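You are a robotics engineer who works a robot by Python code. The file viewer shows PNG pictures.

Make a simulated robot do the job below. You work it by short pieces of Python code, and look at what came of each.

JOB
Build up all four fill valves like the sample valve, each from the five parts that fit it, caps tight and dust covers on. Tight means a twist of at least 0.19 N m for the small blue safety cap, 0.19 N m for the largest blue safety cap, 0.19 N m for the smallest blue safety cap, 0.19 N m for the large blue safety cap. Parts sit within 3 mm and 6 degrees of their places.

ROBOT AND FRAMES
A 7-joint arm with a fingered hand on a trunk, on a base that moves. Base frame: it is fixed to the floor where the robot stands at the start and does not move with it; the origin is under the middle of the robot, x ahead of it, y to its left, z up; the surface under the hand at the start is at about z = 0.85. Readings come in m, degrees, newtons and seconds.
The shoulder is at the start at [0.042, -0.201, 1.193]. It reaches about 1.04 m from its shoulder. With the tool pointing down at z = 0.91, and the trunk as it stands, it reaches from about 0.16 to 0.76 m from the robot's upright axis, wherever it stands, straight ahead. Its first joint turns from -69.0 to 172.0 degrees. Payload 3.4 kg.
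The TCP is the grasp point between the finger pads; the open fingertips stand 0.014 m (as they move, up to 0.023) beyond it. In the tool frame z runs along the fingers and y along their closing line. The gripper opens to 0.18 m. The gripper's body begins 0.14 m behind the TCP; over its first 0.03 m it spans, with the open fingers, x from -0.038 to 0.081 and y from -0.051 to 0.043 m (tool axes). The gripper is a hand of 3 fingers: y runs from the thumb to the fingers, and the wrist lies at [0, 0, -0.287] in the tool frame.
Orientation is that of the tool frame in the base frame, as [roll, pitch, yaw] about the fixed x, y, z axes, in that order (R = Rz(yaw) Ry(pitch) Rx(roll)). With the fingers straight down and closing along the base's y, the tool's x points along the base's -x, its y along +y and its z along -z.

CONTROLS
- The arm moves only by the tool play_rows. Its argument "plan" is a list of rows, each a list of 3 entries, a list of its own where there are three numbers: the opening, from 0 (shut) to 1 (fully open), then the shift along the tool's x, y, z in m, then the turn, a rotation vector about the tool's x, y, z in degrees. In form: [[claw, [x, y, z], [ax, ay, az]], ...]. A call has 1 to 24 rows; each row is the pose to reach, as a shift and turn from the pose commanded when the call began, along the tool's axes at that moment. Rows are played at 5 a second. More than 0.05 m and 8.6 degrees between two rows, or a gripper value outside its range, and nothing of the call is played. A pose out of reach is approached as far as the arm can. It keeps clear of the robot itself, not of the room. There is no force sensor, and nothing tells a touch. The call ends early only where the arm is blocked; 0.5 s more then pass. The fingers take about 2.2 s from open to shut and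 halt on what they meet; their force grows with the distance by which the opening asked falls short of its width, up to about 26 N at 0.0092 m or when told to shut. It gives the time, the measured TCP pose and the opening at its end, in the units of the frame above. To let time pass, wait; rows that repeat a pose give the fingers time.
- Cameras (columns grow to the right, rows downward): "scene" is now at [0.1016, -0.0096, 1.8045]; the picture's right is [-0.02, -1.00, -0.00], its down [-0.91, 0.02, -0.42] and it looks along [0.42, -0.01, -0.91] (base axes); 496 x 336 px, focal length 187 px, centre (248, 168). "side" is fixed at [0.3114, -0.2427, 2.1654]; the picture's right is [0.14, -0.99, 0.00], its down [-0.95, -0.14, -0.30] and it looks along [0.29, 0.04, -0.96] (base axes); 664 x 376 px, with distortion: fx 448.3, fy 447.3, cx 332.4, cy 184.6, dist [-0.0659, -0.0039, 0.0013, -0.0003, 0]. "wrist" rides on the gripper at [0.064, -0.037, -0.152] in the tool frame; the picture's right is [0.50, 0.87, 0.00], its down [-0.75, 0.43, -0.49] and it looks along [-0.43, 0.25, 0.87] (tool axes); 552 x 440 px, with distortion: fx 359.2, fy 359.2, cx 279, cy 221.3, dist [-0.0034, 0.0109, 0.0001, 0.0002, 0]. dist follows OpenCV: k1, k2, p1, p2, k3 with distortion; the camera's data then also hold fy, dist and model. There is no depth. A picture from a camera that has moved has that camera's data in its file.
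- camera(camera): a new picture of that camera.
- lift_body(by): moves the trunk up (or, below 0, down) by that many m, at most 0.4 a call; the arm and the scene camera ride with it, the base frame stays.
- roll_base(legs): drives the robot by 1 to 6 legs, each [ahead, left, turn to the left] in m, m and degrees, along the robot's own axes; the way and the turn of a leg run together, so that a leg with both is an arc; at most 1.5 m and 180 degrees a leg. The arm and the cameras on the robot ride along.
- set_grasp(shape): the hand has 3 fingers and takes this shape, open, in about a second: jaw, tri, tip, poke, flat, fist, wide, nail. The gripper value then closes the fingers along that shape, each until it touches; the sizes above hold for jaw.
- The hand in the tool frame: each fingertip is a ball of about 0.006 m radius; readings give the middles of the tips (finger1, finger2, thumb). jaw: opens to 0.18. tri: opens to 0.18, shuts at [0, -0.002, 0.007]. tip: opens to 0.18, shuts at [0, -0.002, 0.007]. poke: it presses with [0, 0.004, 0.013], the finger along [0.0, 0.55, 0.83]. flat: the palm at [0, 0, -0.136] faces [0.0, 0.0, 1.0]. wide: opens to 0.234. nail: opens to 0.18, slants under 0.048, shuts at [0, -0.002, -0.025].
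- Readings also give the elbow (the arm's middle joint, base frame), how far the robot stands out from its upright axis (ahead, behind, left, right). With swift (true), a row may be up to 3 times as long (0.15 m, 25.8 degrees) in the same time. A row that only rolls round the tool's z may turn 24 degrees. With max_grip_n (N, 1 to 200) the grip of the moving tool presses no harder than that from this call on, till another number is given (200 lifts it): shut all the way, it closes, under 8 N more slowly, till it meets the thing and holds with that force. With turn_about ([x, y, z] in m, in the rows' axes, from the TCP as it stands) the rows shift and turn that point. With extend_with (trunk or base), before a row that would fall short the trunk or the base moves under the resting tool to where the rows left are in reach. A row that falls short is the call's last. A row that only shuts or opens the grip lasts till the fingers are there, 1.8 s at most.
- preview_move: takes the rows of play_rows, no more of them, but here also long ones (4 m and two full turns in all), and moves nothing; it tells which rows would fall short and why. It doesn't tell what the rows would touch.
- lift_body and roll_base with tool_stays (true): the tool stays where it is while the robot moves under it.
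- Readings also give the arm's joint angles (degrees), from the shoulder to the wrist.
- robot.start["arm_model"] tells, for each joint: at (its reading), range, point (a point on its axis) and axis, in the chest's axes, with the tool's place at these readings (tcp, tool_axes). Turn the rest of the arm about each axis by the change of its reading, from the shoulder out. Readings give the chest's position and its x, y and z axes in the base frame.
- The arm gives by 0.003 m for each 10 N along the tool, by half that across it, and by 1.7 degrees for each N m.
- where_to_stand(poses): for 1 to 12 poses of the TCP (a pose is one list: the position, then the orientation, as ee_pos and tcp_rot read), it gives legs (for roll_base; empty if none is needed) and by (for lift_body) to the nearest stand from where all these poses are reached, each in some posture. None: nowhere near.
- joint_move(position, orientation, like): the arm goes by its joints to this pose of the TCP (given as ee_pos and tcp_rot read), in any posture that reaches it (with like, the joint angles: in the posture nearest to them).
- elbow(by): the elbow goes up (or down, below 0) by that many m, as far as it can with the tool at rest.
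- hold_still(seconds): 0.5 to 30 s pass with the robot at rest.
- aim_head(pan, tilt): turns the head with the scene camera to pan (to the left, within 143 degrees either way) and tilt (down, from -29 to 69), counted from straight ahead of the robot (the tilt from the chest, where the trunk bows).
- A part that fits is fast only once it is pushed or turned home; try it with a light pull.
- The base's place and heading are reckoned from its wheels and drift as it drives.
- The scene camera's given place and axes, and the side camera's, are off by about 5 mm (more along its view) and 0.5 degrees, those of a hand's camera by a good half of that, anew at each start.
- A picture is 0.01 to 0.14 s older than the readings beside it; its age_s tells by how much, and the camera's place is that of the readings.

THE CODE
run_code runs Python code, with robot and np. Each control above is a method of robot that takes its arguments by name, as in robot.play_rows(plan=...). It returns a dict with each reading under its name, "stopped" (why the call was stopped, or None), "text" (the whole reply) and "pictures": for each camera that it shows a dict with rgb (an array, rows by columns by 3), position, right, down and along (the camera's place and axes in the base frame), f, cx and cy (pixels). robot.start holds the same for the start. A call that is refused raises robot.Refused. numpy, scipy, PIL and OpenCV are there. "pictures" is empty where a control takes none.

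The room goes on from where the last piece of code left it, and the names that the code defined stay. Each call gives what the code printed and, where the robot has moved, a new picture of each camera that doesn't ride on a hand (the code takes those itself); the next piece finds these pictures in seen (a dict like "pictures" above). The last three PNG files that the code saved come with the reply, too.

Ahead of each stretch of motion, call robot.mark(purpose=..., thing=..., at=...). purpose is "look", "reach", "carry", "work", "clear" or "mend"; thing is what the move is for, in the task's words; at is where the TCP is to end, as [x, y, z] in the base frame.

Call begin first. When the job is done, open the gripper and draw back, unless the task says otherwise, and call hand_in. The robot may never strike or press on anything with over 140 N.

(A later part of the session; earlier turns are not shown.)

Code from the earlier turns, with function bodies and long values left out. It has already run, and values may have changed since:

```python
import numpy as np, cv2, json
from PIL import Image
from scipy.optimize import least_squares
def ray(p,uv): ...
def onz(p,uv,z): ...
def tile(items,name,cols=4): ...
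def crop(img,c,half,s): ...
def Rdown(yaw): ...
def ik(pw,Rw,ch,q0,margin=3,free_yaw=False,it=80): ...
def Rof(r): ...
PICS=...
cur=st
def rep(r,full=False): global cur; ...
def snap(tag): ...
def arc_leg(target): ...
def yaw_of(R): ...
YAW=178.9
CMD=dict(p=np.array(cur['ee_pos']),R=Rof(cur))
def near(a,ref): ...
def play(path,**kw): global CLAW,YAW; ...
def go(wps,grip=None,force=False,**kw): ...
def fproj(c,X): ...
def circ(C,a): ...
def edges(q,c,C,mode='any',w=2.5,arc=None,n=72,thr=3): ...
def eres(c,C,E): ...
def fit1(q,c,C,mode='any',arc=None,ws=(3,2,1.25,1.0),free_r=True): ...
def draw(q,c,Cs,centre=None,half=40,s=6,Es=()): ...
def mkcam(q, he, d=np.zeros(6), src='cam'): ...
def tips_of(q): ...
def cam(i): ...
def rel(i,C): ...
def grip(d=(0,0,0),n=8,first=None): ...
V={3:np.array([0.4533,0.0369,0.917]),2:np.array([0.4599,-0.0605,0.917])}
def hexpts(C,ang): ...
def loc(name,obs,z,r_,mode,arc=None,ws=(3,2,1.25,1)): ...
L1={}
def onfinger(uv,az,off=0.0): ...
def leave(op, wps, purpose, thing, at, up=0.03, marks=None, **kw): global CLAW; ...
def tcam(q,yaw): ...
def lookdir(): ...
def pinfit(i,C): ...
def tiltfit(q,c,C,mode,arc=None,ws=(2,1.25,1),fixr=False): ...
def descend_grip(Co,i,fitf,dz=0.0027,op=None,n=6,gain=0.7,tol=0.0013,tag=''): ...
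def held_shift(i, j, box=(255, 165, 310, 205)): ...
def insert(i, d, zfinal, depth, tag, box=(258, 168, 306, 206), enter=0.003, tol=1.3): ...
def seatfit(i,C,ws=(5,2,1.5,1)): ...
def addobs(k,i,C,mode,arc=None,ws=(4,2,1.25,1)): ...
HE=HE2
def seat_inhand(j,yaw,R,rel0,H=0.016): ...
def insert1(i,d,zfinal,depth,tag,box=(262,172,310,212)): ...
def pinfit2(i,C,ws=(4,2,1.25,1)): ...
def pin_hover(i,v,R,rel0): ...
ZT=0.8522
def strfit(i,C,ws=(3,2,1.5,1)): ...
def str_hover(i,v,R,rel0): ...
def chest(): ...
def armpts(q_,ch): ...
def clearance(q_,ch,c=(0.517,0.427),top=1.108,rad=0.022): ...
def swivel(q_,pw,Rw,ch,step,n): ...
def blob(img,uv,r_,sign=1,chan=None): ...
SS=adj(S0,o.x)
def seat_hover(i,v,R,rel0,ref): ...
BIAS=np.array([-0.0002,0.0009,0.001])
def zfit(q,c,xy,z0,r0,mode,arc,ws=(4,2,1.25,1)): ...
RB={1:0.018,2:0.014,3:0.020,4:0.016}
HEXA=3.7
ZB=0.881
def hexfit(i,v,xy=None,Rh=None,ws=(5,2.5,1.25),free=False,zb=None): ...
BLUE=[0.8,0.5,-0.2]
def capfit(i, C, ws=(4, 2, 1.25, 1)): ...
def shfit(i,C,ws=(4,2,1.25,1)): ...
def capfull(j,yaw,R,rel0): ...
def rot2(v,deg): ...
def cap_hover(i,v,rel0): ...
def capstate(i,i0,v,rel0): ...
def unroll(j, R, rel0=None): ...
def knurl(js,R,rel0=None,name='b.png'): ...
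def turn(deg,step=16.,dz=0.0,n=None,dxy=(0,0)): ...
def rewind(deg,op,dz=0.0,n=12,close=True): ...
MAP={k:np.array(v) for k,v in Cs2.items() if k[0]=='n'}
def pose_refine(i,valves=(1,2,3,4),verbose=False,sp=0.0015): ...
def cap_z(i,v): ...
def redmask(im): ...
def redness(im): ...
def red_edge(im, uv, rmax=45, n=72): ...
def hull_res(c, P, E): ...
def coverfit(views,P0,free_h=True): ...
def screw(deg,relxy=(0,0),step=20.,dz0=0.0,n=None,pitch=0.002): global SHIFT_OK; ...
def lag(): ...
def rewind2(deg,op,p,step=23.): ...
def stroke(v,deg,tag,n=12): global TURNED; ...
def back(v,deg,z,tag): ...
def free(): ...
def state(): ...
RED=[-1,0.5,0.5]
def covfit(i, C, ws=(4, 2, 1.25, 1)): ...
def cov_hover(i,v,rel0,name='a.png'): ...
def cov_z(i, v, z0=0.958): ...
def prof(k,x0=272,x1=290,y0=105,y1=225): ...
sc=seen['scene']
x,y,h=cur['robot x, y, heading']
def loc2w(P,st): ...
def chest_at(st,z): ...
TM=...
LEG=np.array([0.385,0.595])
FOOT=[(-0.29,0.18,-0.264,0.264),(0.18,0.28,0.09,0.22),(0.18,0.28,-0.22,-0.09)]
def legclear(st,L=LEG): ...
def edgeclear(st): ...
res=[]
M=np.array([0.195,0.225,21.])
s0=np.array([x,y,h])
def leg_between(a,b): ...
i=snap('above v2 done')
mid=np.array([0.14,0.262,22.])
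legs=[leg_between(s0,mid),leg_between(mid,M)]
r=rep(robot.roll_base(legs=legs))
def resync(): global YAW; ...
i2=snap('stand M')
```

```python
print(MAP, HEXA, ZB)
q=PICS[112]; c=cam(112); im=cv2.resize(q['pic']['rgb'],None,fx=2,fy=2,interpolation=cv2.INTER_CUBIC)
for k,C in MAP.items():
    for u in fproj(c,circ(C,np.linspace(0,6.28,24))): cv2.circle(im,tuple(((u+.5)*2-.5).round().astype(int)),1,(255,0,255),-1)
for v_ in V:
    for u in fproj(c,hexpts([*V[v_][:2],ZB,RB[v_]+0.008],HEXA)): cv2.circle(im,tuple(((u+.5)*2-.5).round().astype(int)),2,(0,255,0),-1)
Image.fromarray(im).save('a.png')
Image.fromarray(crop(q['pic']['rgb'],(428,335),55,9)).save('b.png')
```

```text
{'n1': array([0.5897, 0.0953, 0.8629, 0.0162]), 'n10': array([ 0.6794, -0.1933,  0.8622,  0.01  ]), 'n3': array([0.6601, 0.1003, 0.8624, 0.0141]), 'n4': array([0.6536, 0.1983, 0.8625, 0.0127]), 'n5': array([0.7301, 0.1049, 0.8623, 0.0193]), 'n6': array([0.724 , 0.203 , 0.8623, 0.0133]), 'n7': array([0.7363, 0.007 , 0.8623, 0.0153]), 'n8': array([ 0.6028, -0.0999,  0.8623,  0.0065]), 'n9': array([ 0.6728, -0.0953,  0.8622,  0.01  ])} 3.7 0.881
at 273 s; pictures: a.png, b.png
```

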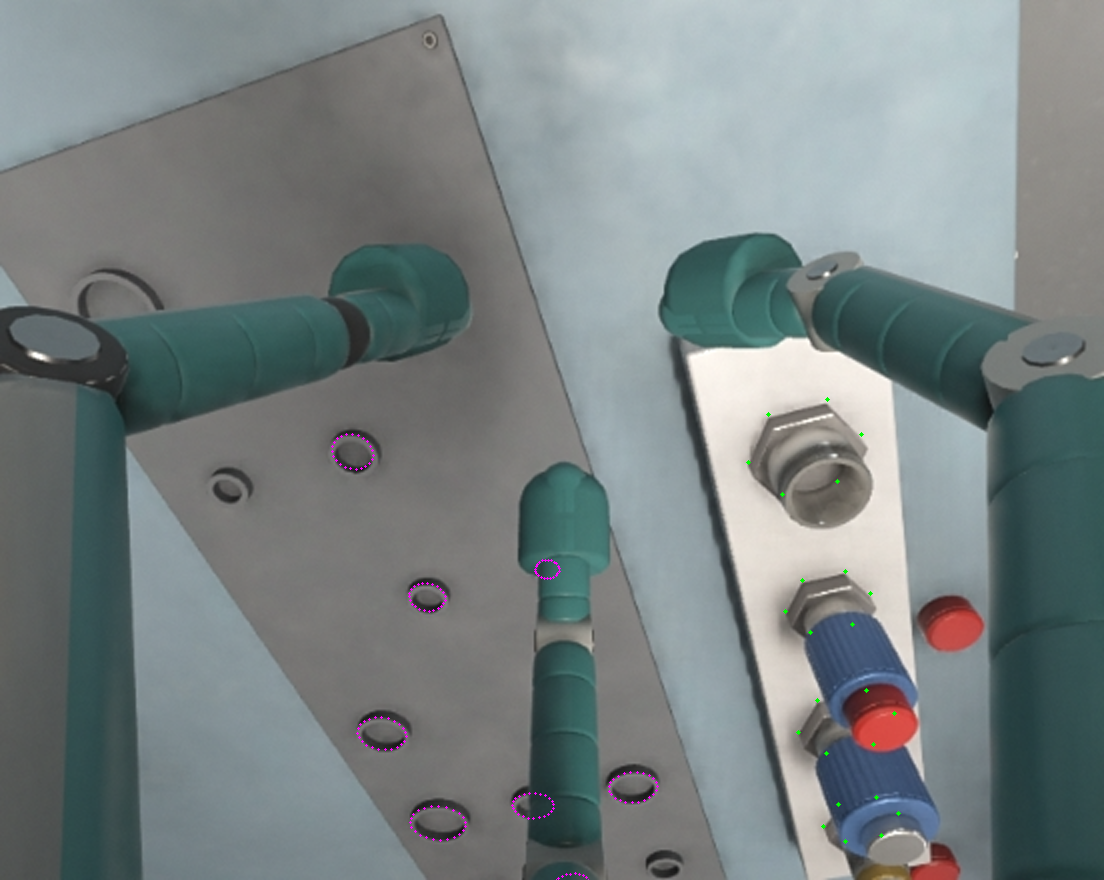

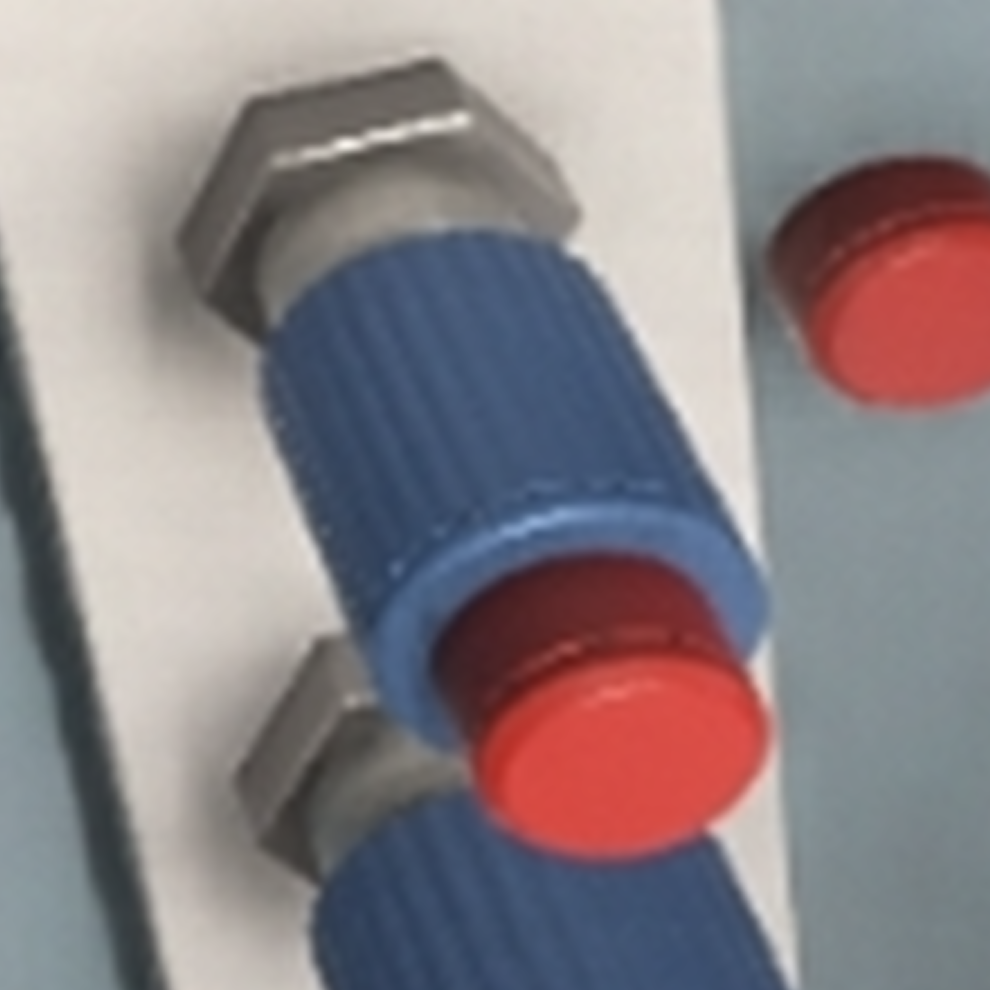

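```python
def relocalise(i,w0=4,apply=True):
    global HEXA
    q=PICS[i]; c=cam(i); A=[];B=[];W=[]
    for k,C in MAP.items():
        u=fproj(c,C[:3])[0]; dep=(C[:3]-c['position'])@c['along']
        if dep>0.1 and 15<u[0]<537 and 15<u[1]<425:
            C2,E,m=fit1(q,c,C,'ridge',ws=(w0,2.5,1.5,1),free_r=False); print(k,len(E[0]),round(m,2),((C2-C)[:2]*1e3).round(1))
            if len(E[0])>40 and m<0.35: A.append(C[:3]);B.append(fproj(c,C2[:3])[0])
    for v in V:
        X=np.r_[V[v][:2],ZB]; u=fproj(c,X)[0]
        if (X-c['position'])@c['along']>0.1 and 5<u[0]<547 and 25<u[1]<440:
            xy,Rh,m,n,e=hexfit(i,v,ws=(w0+1,2.5,1.25)); print('h',v,n,round(m,2),((xy-X[:2])*1e3).round(1))
            if n>=18 and m<0.25: A.append(X);B.append(fproj(c,np.r_[xy,ZB])[0])
    A=np.array(A);B=np.array(B); o0=np.array([0.5,-0.1])
    T=lambda x,P:np.r_[rot2(np.array(P[:2])-o0,x[2])[:2]+o0+x[:2]*1e-3,P[2:]]
    o=least_squares(lambda x:np.r_[(fproj(c,np.array([T(x,a) for a in A]))-B).ravel(),x[2]*0.3],np.zeros(3),loss='cauchy',f_scale=0.6); print('drift',o.x.round(2),'res',np.abs(o.fun).round(1))
    if apply:
        for D_ in (MAP,V,L1):
            for k in D_: D_[k]=T(o.x,D_[k])
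        HEXA+=o.x[2]
    return o.x
L1['capC']=np.array([0.986,-0.369,0.9005]); L1['capD']=np.array([0.444,-0.560,0.9005]); L1['redB']=np.array([0.3851,-0.0061,0.864]); L1['redC']=np.array([0.3903,0.2412,0.864]); L1['redA']=np.array([0.8935,-0.2278,0.864])
V1frame=({k:v_.copy() for k,v_ in V.items()},{k:v_.copy() for k,v_ in MAP.items()},{k:v_.copy() for k,v_ in L1.items()},HEXA)
relocalise(112); print(V)
q=PICS[112]; c=cam(112); R=RB[2]; xy=V[2][:2]
def zonly(q,c,C,mode,arc,ws=(2.5,1.5,1)):
    C=np.array(C,float)
    for w in ws:
        E=edges(q,c,C,mode,w,arc); o=least_squares(lambda x:eres(c,[C[0],C[1],C[2]+x[0]*1e-3,C[3]],E),[0.],loss='cauchy',f_scale=0.3); C[2]+=o.x[0]*1e-3
    return C,round(float(np.median(abs(o.fun))),2)
Cs=[]
for nm,C,mode,arc in (('cap foot',[*xy,0.9071,R+0.0055],BLUE,(0,50)),('cover foot',[*xy,0.9457,R-0.0003],RED,(0,60)),('cover far top',[*xy,0.9607,R-0.0023],RED,(180,40))):
    C,m=zonly(q,c,C,mode,arc); print(nm,C,m); Cs.append(C)
Cs.append([*xy,0.9445,R+0.0045]); Cs.append([*xy,0.9587,R-0.0002])
Image.fromarray(draw(q,c,Cs,centre=(433,345),half=42,s=11)).save('a.png')
```

```text
n1 72 0.13 [0.3 2.6]
n10 69 0.32 [0.9 2.9]
n3 30 0.11 [-0.2  3.1]
n5 72 0.11 [-0.3  3.2]
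n7 72 0.15 [0.2 2.9]
n8 2 9 [0. 0.]
n9 72 0.16 [0.6 2.5]
h 3 21 0.17 [-1.6 -1.8]
h 2 36 0.14 [0.2 1.5]
h 4 19 0.23 [-0.7  0.5]
h 1 36 0.14 [0.5 1.5]
drift [0.43 1.73 0.27] res [0.5 0.3 0.1 0.3 0.1 0.2 0.2 0.1 0.1 0.  1.1 2.  0.  0.  0.  0.4 0.3 0.1 0.1]
{3: array([0.4534, 0.0389, 0.9168]), 2: array([ 0.4604, -0.0587,  0.9168]), 4: array([0.4464, 0.1365, 0.9168]), 1: array([ 0.4675, -0.1564,  0.9168])}
cap foot [ 0.4604 -0.0587  0.9069  0.0195] 0.17
cover foot [ 0.4604 -0.0587  0.946   0.0137] 0.1
cover far top [ 0.4604 -0.0587  0.961   0.0117] 0.23
at 273 s; pictures: a.png
```

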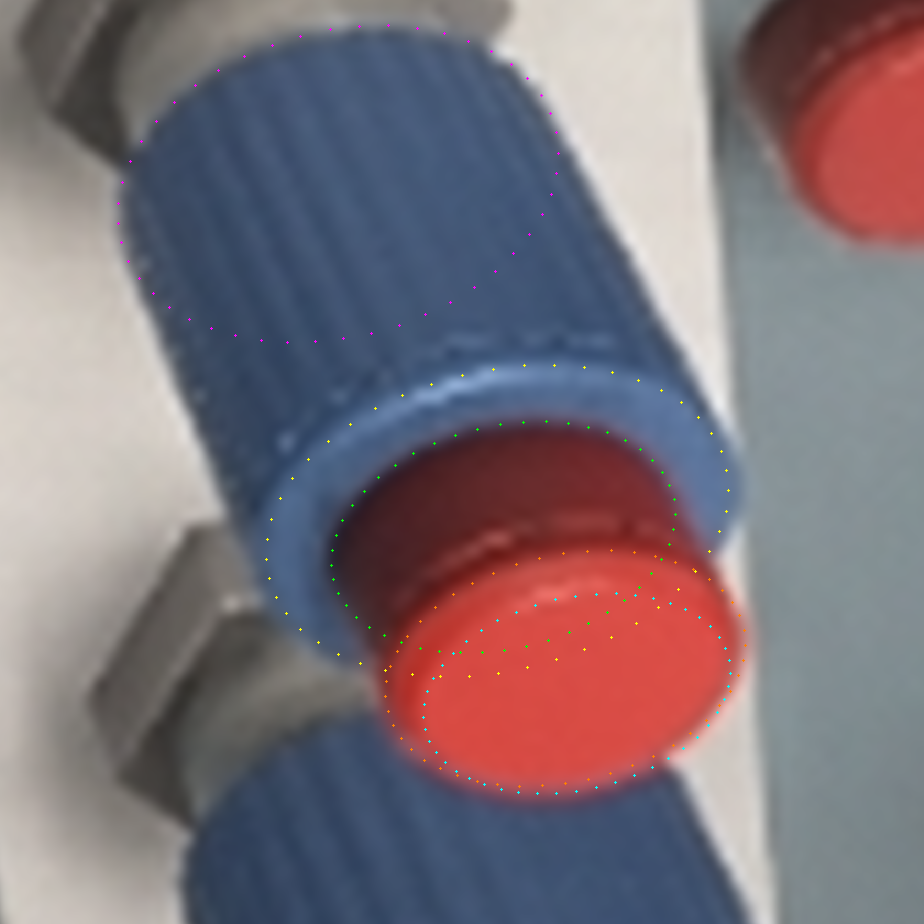

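```python
print(L1)
for k in range(3,60): print(k,PICS[k]['tag'],PICS[k]['p'],round(yaw_of(PICS[k]['R'])),PICS[k]['op'])
```

```text
{'ringA': array([ 0.4014, -0.1523,  0.8682,  0.0184]), 'ringA_i': array([ 0.4013, -0.1525,  0.8682,  0.0104]), 'ringB': array([ 0.6497, -0.2053,  0.8712,  0.0126]), 'ringD': array([0.4086, 0.4232, 0.8682, 0.0146]), 'pinB': array([ 0.5411, -0.0818,  0.88  ,  0.0158]), 'pinA': array([0.7025, 0.0263, 0.883 , 0.0119]), 'pinC': array([ 0.4404, -0.2765,  0.88  ,  0.0099]), 'bushD': array([0.5647, 0.5287, 0.8832, 0.0139]), 'bushB': array([0.8546, 0.1642, 0.8832, 0.0131]), 'b4': array([0.4465, 0.1356, 0.917 , 0.0167]), 'b1': array([ 0.4662, -0.1581,  0.917 ,  0.0175]), 'capA': array([0.8934, 0.3589, 0.913 ]), 'capB': array([ 0.8489, -0.0175,  0.913 ]), 'capC': array([ 0.9877, -0.365 ,  0.9005]), 'capD': array([ 0.4466, -0.5585,  0.9005]), 'redD': array([0.7213, 0.5836, 0.865 ]), 'redA': array([ 0.8945, -0.2242,  0.864 ]), 'redB': array([ 0.3851, -0.0049,  0.864 ]), 'redC': array([0.3891, 0.2424, 0.864 ]), 'ringC': array([0.9777, 0.2086, 0.868 ]), 'pinD': array([0.928 , 0.0067, 0.878 ]), 'bushA': array([ 0.887 , -0.3013,  0.882 ])}
3 over block 1 [ 0.4397 -0.0587  1.0101] -155 0.0988
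4 over block 2 [0.4606 0.1022 1.0015] -105 0.0617
5 sample view [0.5357 0.2836 1.0407] -140 0.0617
6 hover bushC [0.553  0.3331 0.926 ] -157 0.0579
7 at bushC [0.5596 0.3356 0.8878] -157 0.0498
8 at bushC 2 [0.5561 0.3358 0.8898] -157 0.0466
9 at bushC 3 [0.556  0.3358 0.8899] -157 0.0466
10 grip bushC [0.556  0.3357 0.8898] -157 0.0368
11 hover v3 bush [0.4548 0.0361 0.9673] -157 0.0361
12 mouth v3 bush [0.4511 0.0367 0.9533] -157 0.0361
13 in v3 bush [0.4513 0.0376 0.9294] -157 0.0367
14 hover ringA [ 0.388  -0.1556  0.9036] -147 0.053
15 at ringA [ 0.3926 -0.1532  0.8711] -147 0.053
16 grip ringA [ 0.3924 -0.1531  0.871 ] -147 0.0389
17 grip ringA 2 [ 0.3924 -0.153   0.8711] -147 0.0347
18 lift ringA [ 0.3872 -0.1473  0.8967] -147 0.0344
19 hover v3 ring [0.4429 0.0373 0.9552] -147 0.0349
20 in v3 ring [0.444  0.0397 0.9369] -147 0.0349
21 hover pinB [ 0.5421 -0.0835  0.9086] -155 0.0455
22 at pinB [ 0.5429 -0.083   0.8821] -155 0.041
23 grip pinB [ 0.5426 -0.0832  0.8816] -155 0.0285
24 hover v3 pin [0.4543 0.0373 0.9718] -155 0.0287
25 in v3 pin [0.454  0.0377 0.9443] -155 0.0293
26 hover bushD [0.5686 0.5277 0.9135] -50 0.0403
27 at bushD [0.5685 0.5274 0.8879] -50 0.0376
28 grip bushD [0.5685 0.5274 0.8877] -50 0.0248
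29 hover v2 bush [ 0.4601 -0.0583  0.9645] -50 0.0246
30 mouth v2 bush [ 0.4606 -0.06    0.9491] -50 0.0246
31 in v2 bush [ 0.4616 -0.0597  0.9297] -50 0.0247
32 hover ringB [ 0.6497 -0.2084  0.8992] -5 0.039
33 at ringB [ 0.6461 -0.2074  0.8746] -5 0.0355
34 grip ringB [ 0.6458 -0.2071  0.8746] -5 0.0213
35 hover v2 ring [ 0.4604 -0.0595  0.9533] -20 0.0213
36 in v2 ring [ 0.46   -0.0578  0.9373] -20 0.0215
37 hover pinC [ 0.4388 -0.2778  0.9062] -30 0.0331
38 at pinC [ 0.439  -0.2781  0.881 ] -30 0.0281
39 grip pinC [ 0.4386 -0.2782  0.8802] -30 0.0154
40 hover v2 pin [ 0.4602 -0.0608  0.9718] -30 0.0161
41 mouth v2 pin [ 0.4586 -0.0598  0.9578] -30 0.0162
42 in v2 pin [ 0.4579 -0.0603  0.9465] -30 0.0162
43 hover bushB [0.8549 0.1613 0.91  ] -70 0.0464
44 at bushB [0.858  0.1682 0.885 ] -70 0.0404
45 grip bushB [0.858  0.1686 0.8846] -70 0.0281
46 hover v4 bush [0.446  0.1362 0.962 ] -130 0.0289
47 mouth v4 bush [0.4473 0.1355 0.947 ] -130 0.0289
48 in v4 bush [0.4474 0.136  0.9288] -130 0.0293
49 hover ringD [0.4114 0.4227 0.8969] -112 0.0416
50 at ringD [0.4117 0.4215 0.8725] -112 0.0376
51 grip ringD [0.4118 0.4214 0.8723] -112 0.0255
52 hover v4 ring [0.447  0.1338 0.9556] -120 0.0244
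53 in v4 ring [0.4482 0.1355 0.9372] -120 0.0244
54 hover pinA [0.7028 0.0239 0.913 ] 165 0.0382
55 at pinA [0.7035 0.0242 0.8865] 165 0.0328
56 grip pinA [0.7034 0.0241 0.8862] 165 0.0207
57 hover v4 pin [0.4473 0.1355 0.9732] -135 0.0206
58 mouth v4 pin [0.4486 0.1361 0.9576] -135 0.0206
59 in v4 pin [0.4483 0.136  0.9445] -135 0.0209
at 273 s; pictures: none, as the robot has not moved
```

```python
YAW=227.05; CMD['p']=np.array(cur['ee_pos'])-BIAS+[0,0,0.001]; CMD['R']=Rdown(YAW)
A=L1['bushA']; R=RB[1]
robot.mark(purpose='reach',thing='large brass strainer',at=[float(A[0]),float(A[1]),0.885])
r=go([([A[0]-0.015,A[1],0.965],None,0.05),([A[0],A[1]-0.001,0.911],None,None)],zslow=0.012,vslow=0.03,vend=0.015)
i=snap('hover bushA'); q=PICS[i]
Image.fromarray(cv2.resize(q['pic']['rgb'],None,fx=2,fy=2)).save('b.png')
C,m=strfit(i,[A[0],A[1],0.8822,R],ws=(10,5,2,1.5,1)); print(C,m,rel(i,C)*1e3)
Image.fromarray(draw(q,cam(i),[C,[C[0],C[1],C[2],R-0.006],[C[0],C[1],ZT,R-0.0039]],half=55,s=8)).save('a.png')
```

```text
t=276.6 pos [0.8873, -0.3009, 0.9121] rot [179.8, -0.1, -132.9] open 0.051 q [75.5, 75.7, -85.1, 43.2, -85.5, 80.2, 30.8] elbow [0.5301, -0.2523, 1.2616]  
   meas-cmd mm [0.3 1.4 1.1] deg [0.06 0.21 0.05]
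pic 113 hover bushA
[ 0.8876 -0.3022  0.8822  0.0176] 0.17189353034671867 [  0.2649  -1.3236 -29.9   ]
at 277 s; pictures: scene, side, b.png, a.png
```

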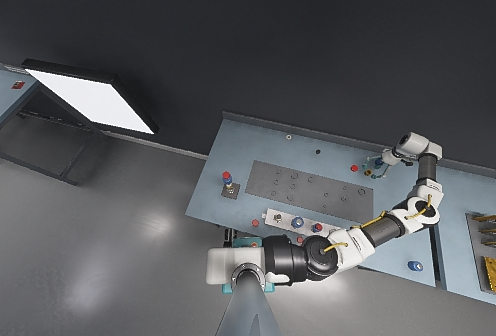

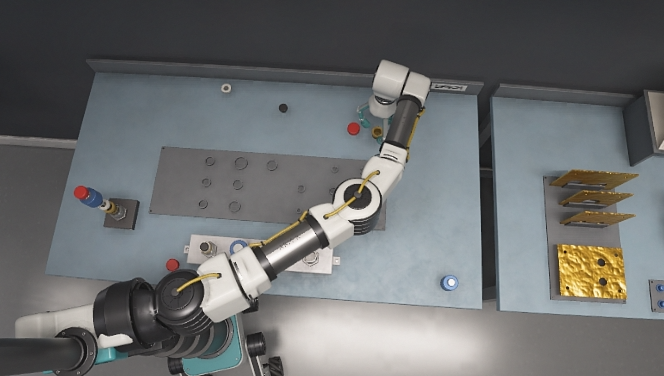

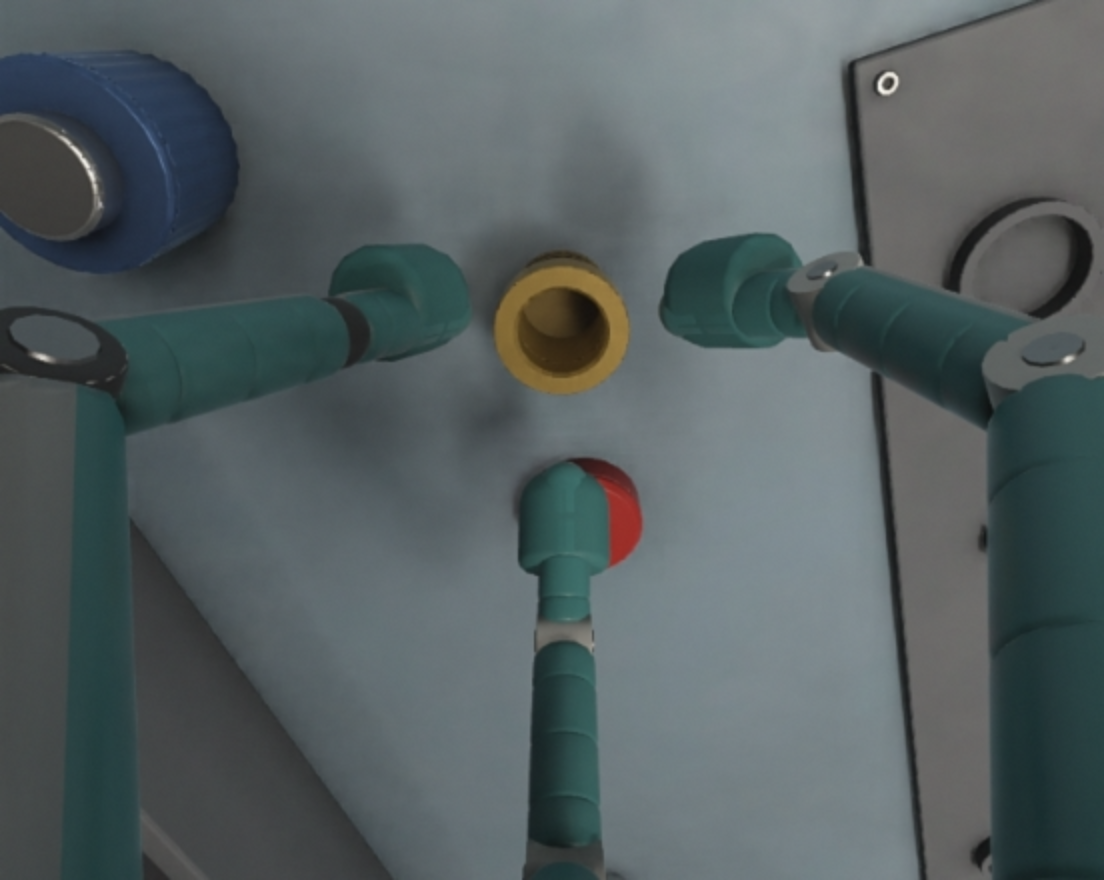

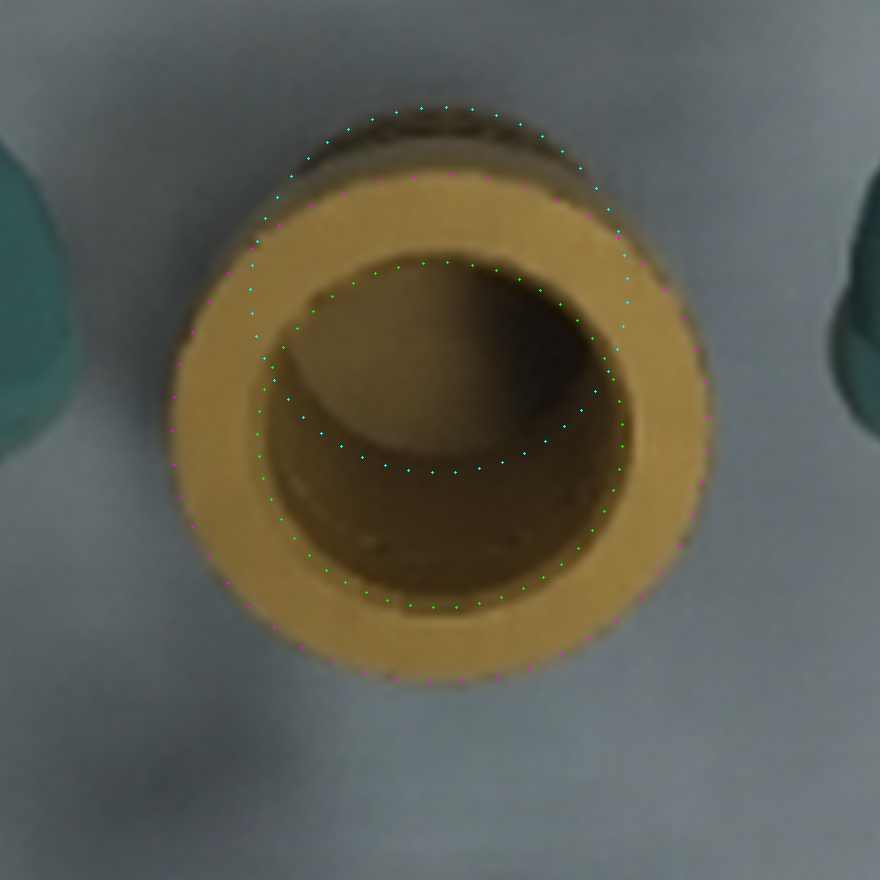

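```python
j,C,ok=descend_grip(C,i,strfit,dz=0.003,op=0.045,n=6,gain=0.7,tol=0.0018,tag='bushA')
if ok:
    v=1; rel0=rel(j,C); T=V[v][:2]-rel0[:2]-BIAS[:2]-[0.0003,0.0003]
    robot.mark(purpose='carry',thing='large brass strainer',at=[float(V[v][0]),float(V[v][1]),0.928])
    r=go([([CMD['p'][0],CMD['p'][1],0.96],None,None),([T[0]+0.015,T[1]-0.006,0.995],None,None),([T[0],T[1],0.961],None,None)],blend=[0.035,0.025],zslow=0.012,vslow=0.03,vend=0.015)
    i=snap('hover v1 bush'); H,Ft,Bi,Bo=str_hover(i,v,R,rel0); print('hex',hexfit(i,v)[:4]); print((Bi-Ft)[:2]*1e3,(Bo-H)[:2]*1e3)
```

```text
t=277.7 pos [0.8846, -0.3004, 0.885] rot [179.7, -0.1, -132.9] open 0.0446 q [71.8, 74.7, -85.3, 41.9, -83.3, 77.0, 30.0] elbow [0.5372, -0.2522, 1.2555]  
   meas-cmd mm [-2.6  2.9  0.7] deg [0.13 0.29 0.05]
pic 114 at bushA
[ 0.8865 -0.3008  0.8822  0.0179] 0.17 [ 1.8919 -0.3724 -2.8   ]
NOT CLOSED
at 278 s; pictures: scene, side, a.png
```

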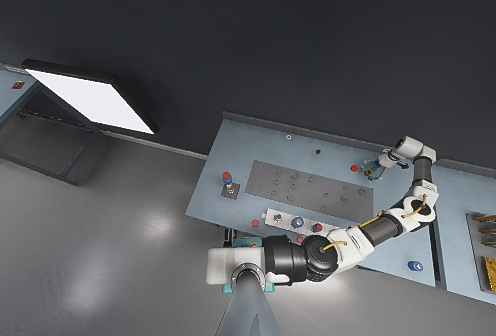

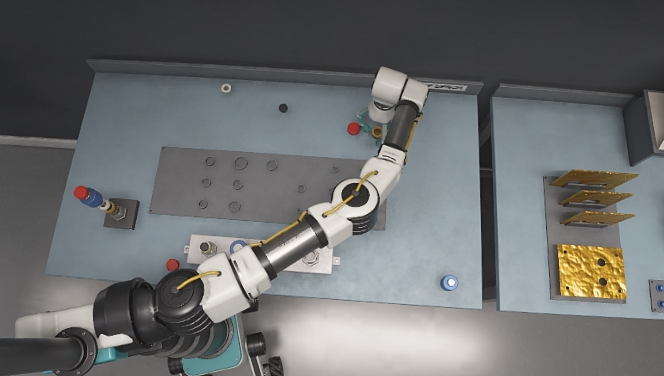

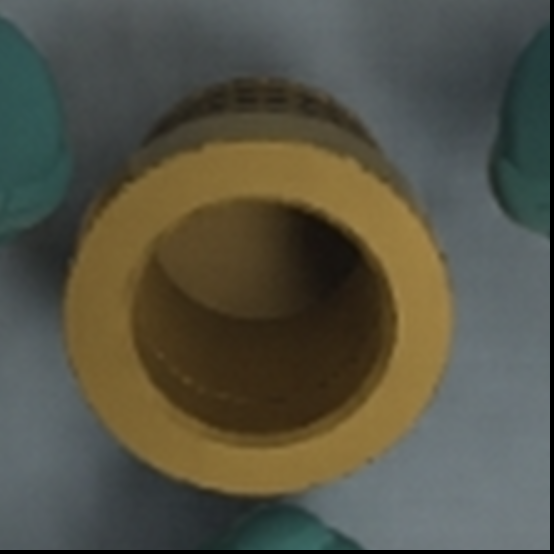

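```python
r=grip(d=(0.0013,-0.0002,0.0),n=6); print(r['fingertips'])
j=snap('grip bushA'); C,m=strfit(j,C); print(C,m,rel(j,C)*1e3)
Image.fromarray(crop(PICS[j]['pic']['rgb'],(281,180),55,6)).save('a.png')
if np.linalg.norm(rel(j,C)[:2])<0.003 and 0.028<r['opening']<0.037:
    v=1; rel0=rel(j,C); T=V[v][:2]-rel0[:2]-BIAS[:2]-[0.0003,0.0003]
    robot.mark(purpose='carry',thing='large brass strainer',at=[float(V[v][0]),float(V[v][1]),0.928])
    r=go([([CMD['p'][0],CMD['p'][1],0.96],None,None),([T[0]+0.015,T[1]-0.006,0.995],None,None),([T[0],T[1],0.961],None,None)],blend=[0.035,0.025],zslow=0.012,vslow=0.03,vend=0.015)
    i=snap('hover v1 bush'); H,Ft,Bi,Bo=str_hover(i,v,R,rel0); print('hex',hexfit(i,v)[:4]); print((Bi-Ft)[:2]*1e3,(Bo-H)[:2]*1e3)
```

```text
t=278.9 pos [0.8855, -0.3009, 0.8845] rot [179.7, -0.1, -132.9] open 0.0314 q [71.8, 74.3, -85.2, 41.2, -83.3, 77.1, 29.7] elbow [0.5349, -0.2488, 1.2554]  
   meas-cmd mm [-3.   2.6  0.1] deg [0.13 0.29 0.05]
[[0.0185, 0.012, 0.0067], [-0.0181, 0.0117, 0.0074], [-0.0001, -0.0219, 0.0075]]
pic 115 grip bushA
[ 0.8848 -0.3004  0.8822  0.0178] 0.16053732267475768 [-0.7477  0.5018 -2.3   ]
t=283.4 pos [0.4688, -0.1573, 0.9621] rot [179.8, 0.0, -132.9] open 0.0314 q [82.4, 135.2, -94.6, 137.4, -93.9, 78.5, 66.1] elbow [0.161, -0.3211, 1.3256]  
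   meas-cmd mm [0.6 0.8 1.1] deg [0.14 0.15 0.05]
pic 116 hover v1 bush
top [ 0.4681 -0.1572  0.9598  0.018 ] 0.11 foot [ 0.4686 -0.1575  0.9298  0.0141] 0.17 
bore [ 0.4683 -0.1561  0.9168  0.0154] 0.17 outer [ 0.4687 -0.1567  0.9168  0.018 ] 0.18
hex (array([ 0.4686, -0.1565]), np.float64(0.026), np.float64(0.0739520234514937), 24)
[-0.3461  1.4295] [0.5641 0.4686]
at 283 s; pictures: scene, side, a.png, b.png
```

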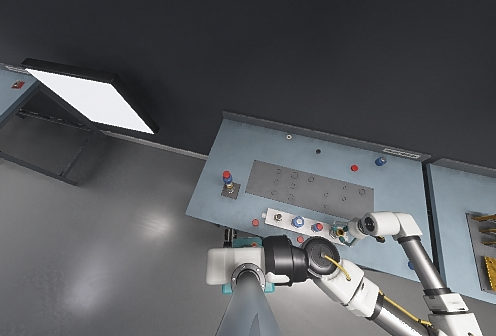

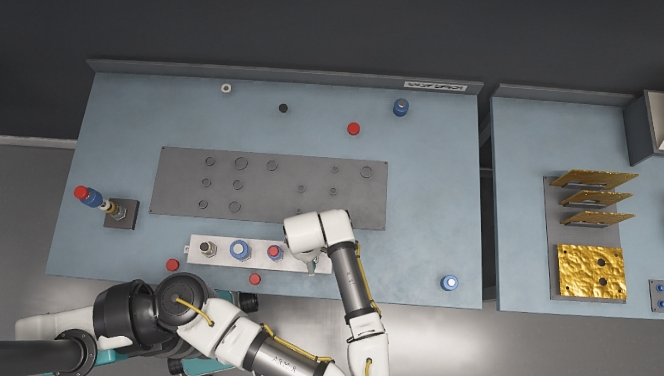

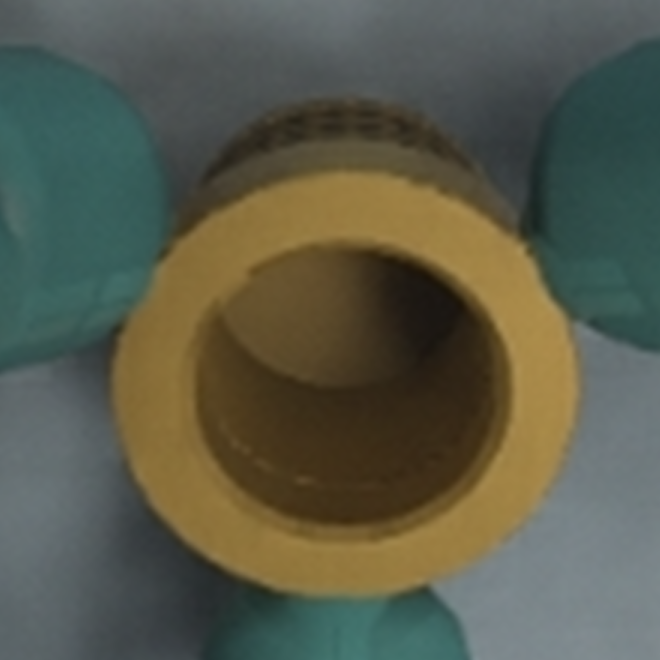

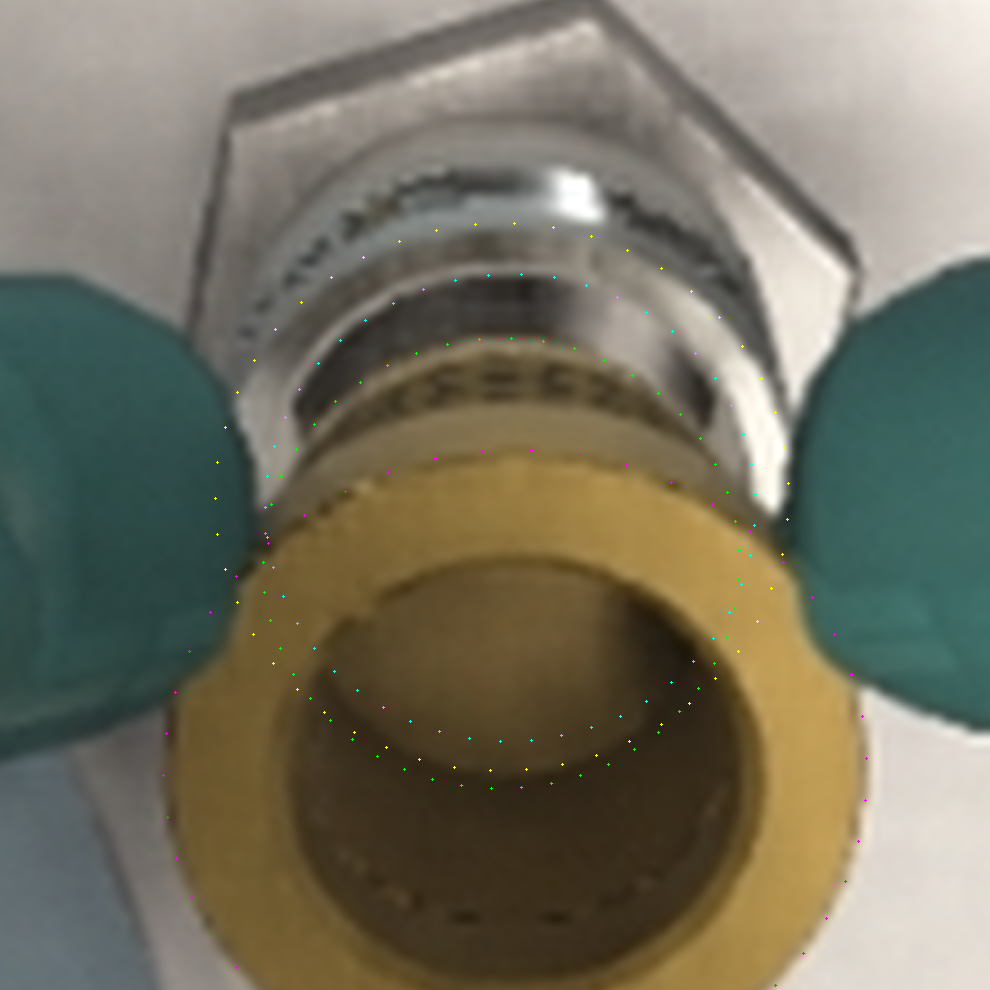

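```python
ok=insert(i,(0.0001,0.0007),0.9271,0.022,'v1 bush'); print(ok)
```

```text
t=284.6 pos [0.4683, -0.1553, 0.947] rot [179.8, 0.0, -132.9] open 0.0319 q [82.1, 134.2, -97.4, 137.2, -96.2, 76.3, 67.1] elbow [0.1656, -0.3225, 1.325]  
   meas-cmd mm [0.  2.1 1.7] deg [0.14 0.15 0.05]
pic 117 mouth v1 bush
shift in hand [-1.  0.] 0.93
t=285.7 pos [0.4678, -0.1539, 0.9278] rot [179.8, -0.1, -132.9] open 0.0323 q [82.6, 133.2, -100.9, 136.6, -98.9, 74.3, 67.8] elbow [0.1726, -0.323, 1.3189]  
   meas-cmd mm [-0.5  3.5  1.5] deg [0.06 0.21 0.05]
pic 118 in v1 bush
shift in hand [-1.   -0.25] 0.93
True
at 286 s; pictures: scene, side, a.png
```

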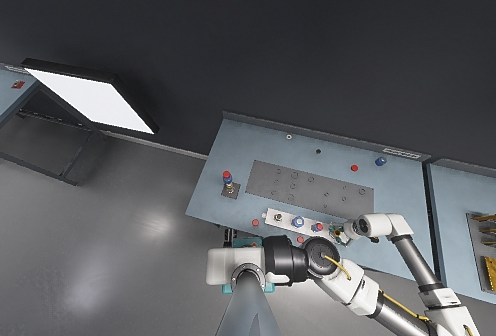

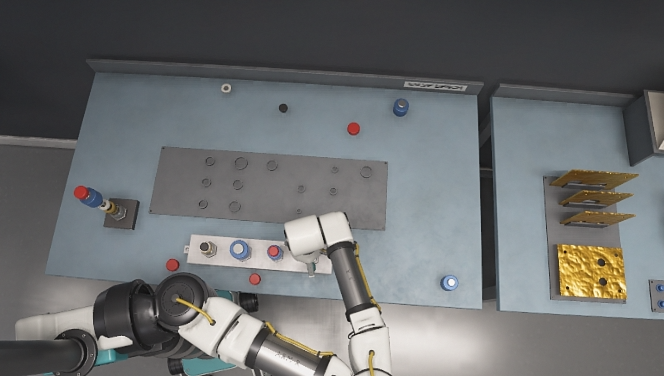

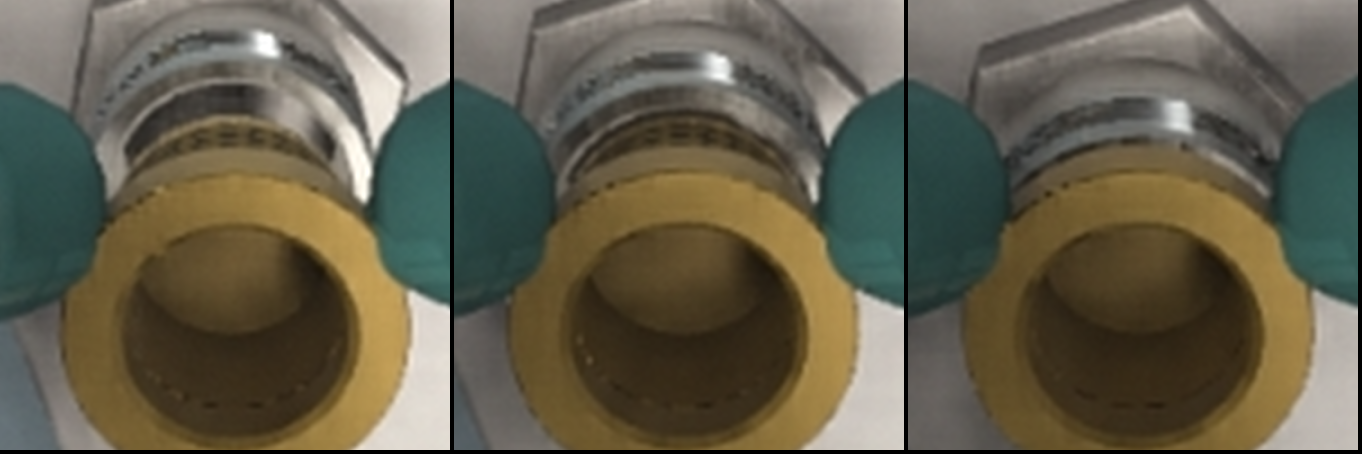

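```python
c=cam(113); B=onz(c,np.array([[131,520],[388,878]])/2,ZT); print(B)
d=(B[1]-B[0])[:2]; d/=np.linalg.norm(d); nrm=np.array([d[1],-d[0]]); print('lip base normal',nrm,'dist ringC',(B[0][:2]-L1['ringC'][:2])@nrm,'pinD',(B[0][:2]-L1['pinD'][:2])@nrm,'capC',(B[0][:2]-L1['capC'][:2])@nrm)
for z in (0.88,0.89,0.9,0.91,0.92):
    P=onz(c,np.array([[143,812],[204,878],[141,826],[186,878]])/2,z); print(z,((P[:,:2]-B[0][:2])@nrm).round(4))
Image.fromarray(crop(seen['side']['rgb'],(250,85),60,8)).save('a.png')
Image.fromarray(cv2.resize(np.clip(PICS[113]['pic']['rgb'][230:,:250].astype(float)*1.8,0,255).astype(np.uint8),None,fx=4,fy=4)).save('b.png')
print(onz(SS,np.array([[226,76.],[226,88]]),ZT))
```

```text
[[ 1.0545 -0.2564  0.8522]
 [ 1.0402 -0.0247  0.8522]]
lip base normal [0.9981 0.0614] dist ringC 0.048019027358129455 pinD 0.11008717799197854 capC 0.07332259225546141
0.88 [0.052  0.0523 0.0579 0.0598]
0.89 [0.0387 0.039  0.0443 0.0461]
0.9 [0.0254 0.0257 0.0307 0.0324]
0.91 [0.0122 0.0124 0.0171 0.0187]
0.92 [-0.0011 -0.0009  0.0035  0.005 ]
[[1.0308 0.2186 0.8522]
 [0.986  0.2087 0.8522]]
at 286 s; pictures: a.png, b.png
```

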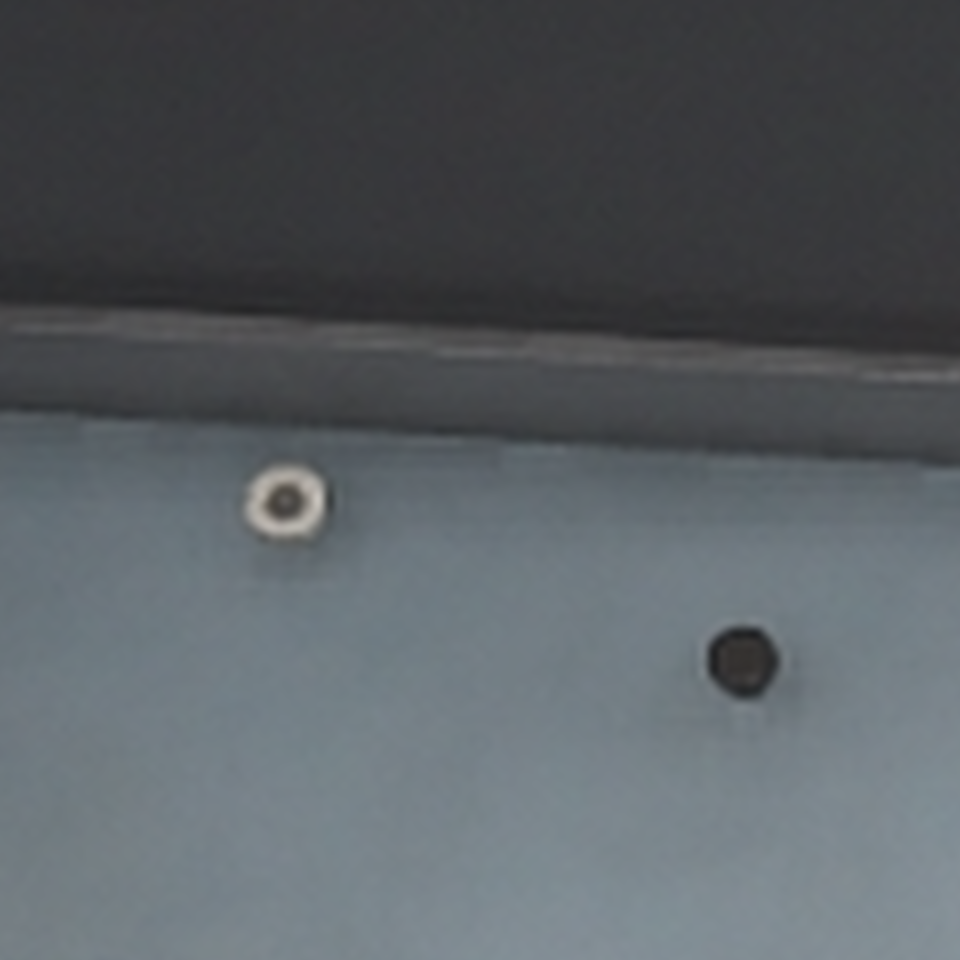

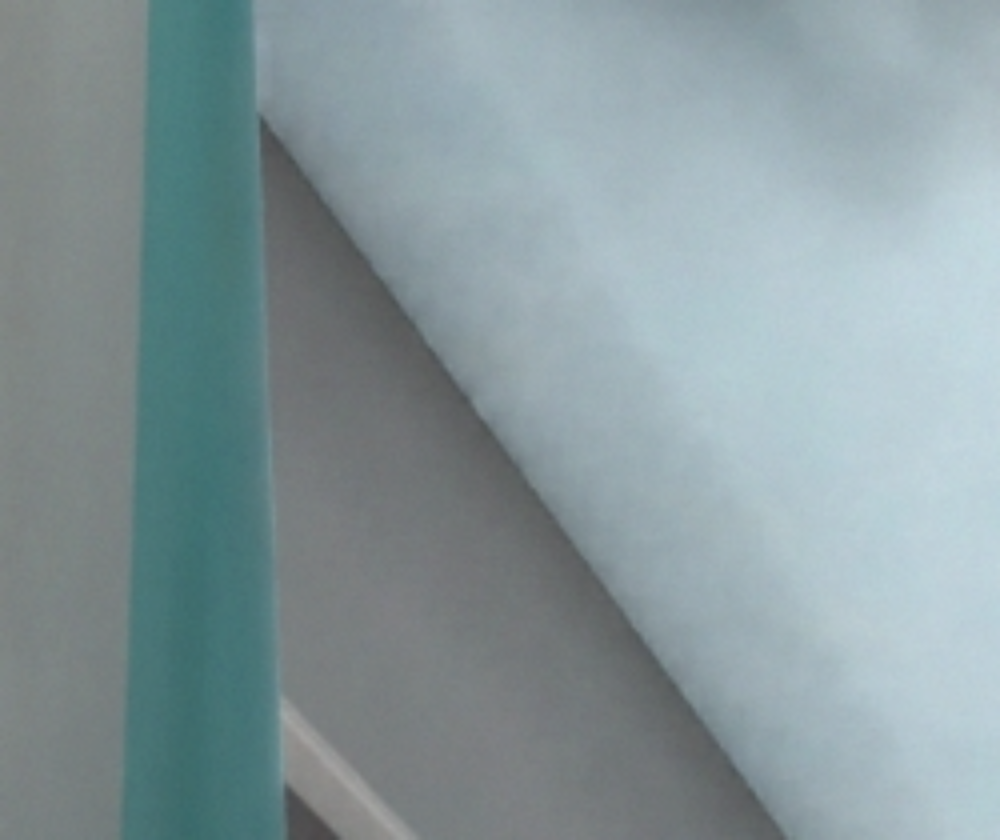

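```python
def finger_pt(k,uv,ang):
    q=PICS[k]; cc=mkcam(dict(pic=q['pic'],R=np.eye(3),p=np.zeros(3)),HE,src='ee'); d=ray(cc,np.array(uv,float))[0]; o=cc['position']
    n=np.array([-np.sin(np.radians(ang)),np.cos(np.radians(ang)),0]); t=-(o@n)/(d@n); P=o+t*d; return P,t
q=PICS[113]; print(q['op'],q['tips'])
for nm,uv,ang,wpx in (('L pad',(400,302),-90,116),('L dip',(352,328),-90,66),('L mid',(240,348),-90,92),('L pip',(55,385),-90,130),('R pad',(730,290),30,116),('R dip',(822,305),30,80),('R mid',(920,335),30,92),('R pip',(1050,400),30,130)):
    P,t=finger_pt(113,np.array(uv)/2,ang); print(nm,'rho %.4f'%np.hypot(P[0],P[1]),'above TCP %.4f'%-P[2],'half width %.4f'%(wpx/4*t/359*0.97))
Image.fromarray(cv2.resize(PICS[114]['pic']['rgb'],None,fx=2,fy=2)).save('b.png')
```

```text
0.051 [[ 0.0272  0.0163  0.0065]
 [-0.0278  0.0159  0.0068]
 [-0.0004 -0.0308  0.0066]]
L pad rho 0.0402 above TCP 0.0016 half width 0.0124
L dip rho 0.0450 above TCP 0.0237 half width 0.0062
L mid rho 0.0566 above TCP 0.0477 half width 0.0074
L pip rho 0.0682 above TCP 0.0734 half width 0.0089
R pad rho 0.0419 above TCP -0.0044 half width 0.0129
R dip rho 0.0538 above TCP 0.0231 half width 0.0076
R mid rho 0.0610 above TCP 0.0474 half width 0.0075
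R pip rho 0.0649 above TCP 0.0733 half width 0.0089
at 286 s; pictures: b.png
```

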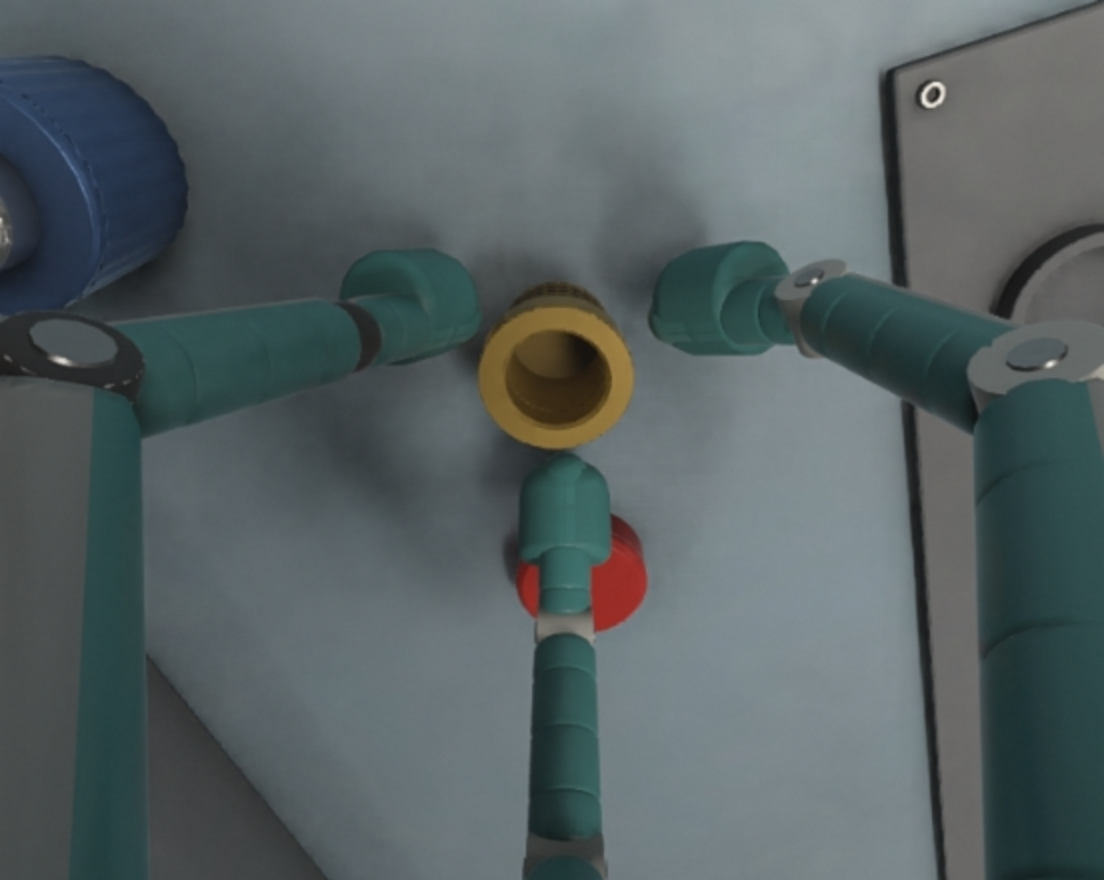

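```python
sc=seen['scene']; print(onz(sc,np.array([[110,135.],[170,149.5],[205,156.5]]),0.0))
Image.fromarray(crop(sc['rgb'],(190,150),50,8)).save('a.png')
ch=chest(); q,e=ik([0.978,0.2086,0.872],Rdown(214),ch,np.array([80,39,-93,26,-85,78,70.])); print(q.round(),e,armpts(q,ch))
```

```text
[[ 0.9253  2.282   0.    ]
 [ 0.9881  1.4815 -0.    ]
 [ 1.0398  1.0516 -0.    ]]
[ 81.  24. -94.  24. -86.  79.  77.] 1.117230043465444e-05 ([(array([0.9653, 0.2412, 1.1589]), array([1.0167, 0.1095, 1.1594]), 0.038), (array([1.0021, 0.1468, 1.1592]), array([0.6901, 0.0253, 1.2269]), 0.036), (array([0.2848, 0.0413, 1.2916]), array([0.6655, 0.0501, 1.2276]), 0.05), (array([0.978 , 0.2086, 1.159 ]), array([0.978 , 0.2086, 1.008 ]), 0.046)], array([0.6655, 0.0501, 1.2276]), np.float64(0.06634382119865503))
at 286 s; pictures: a.png
```

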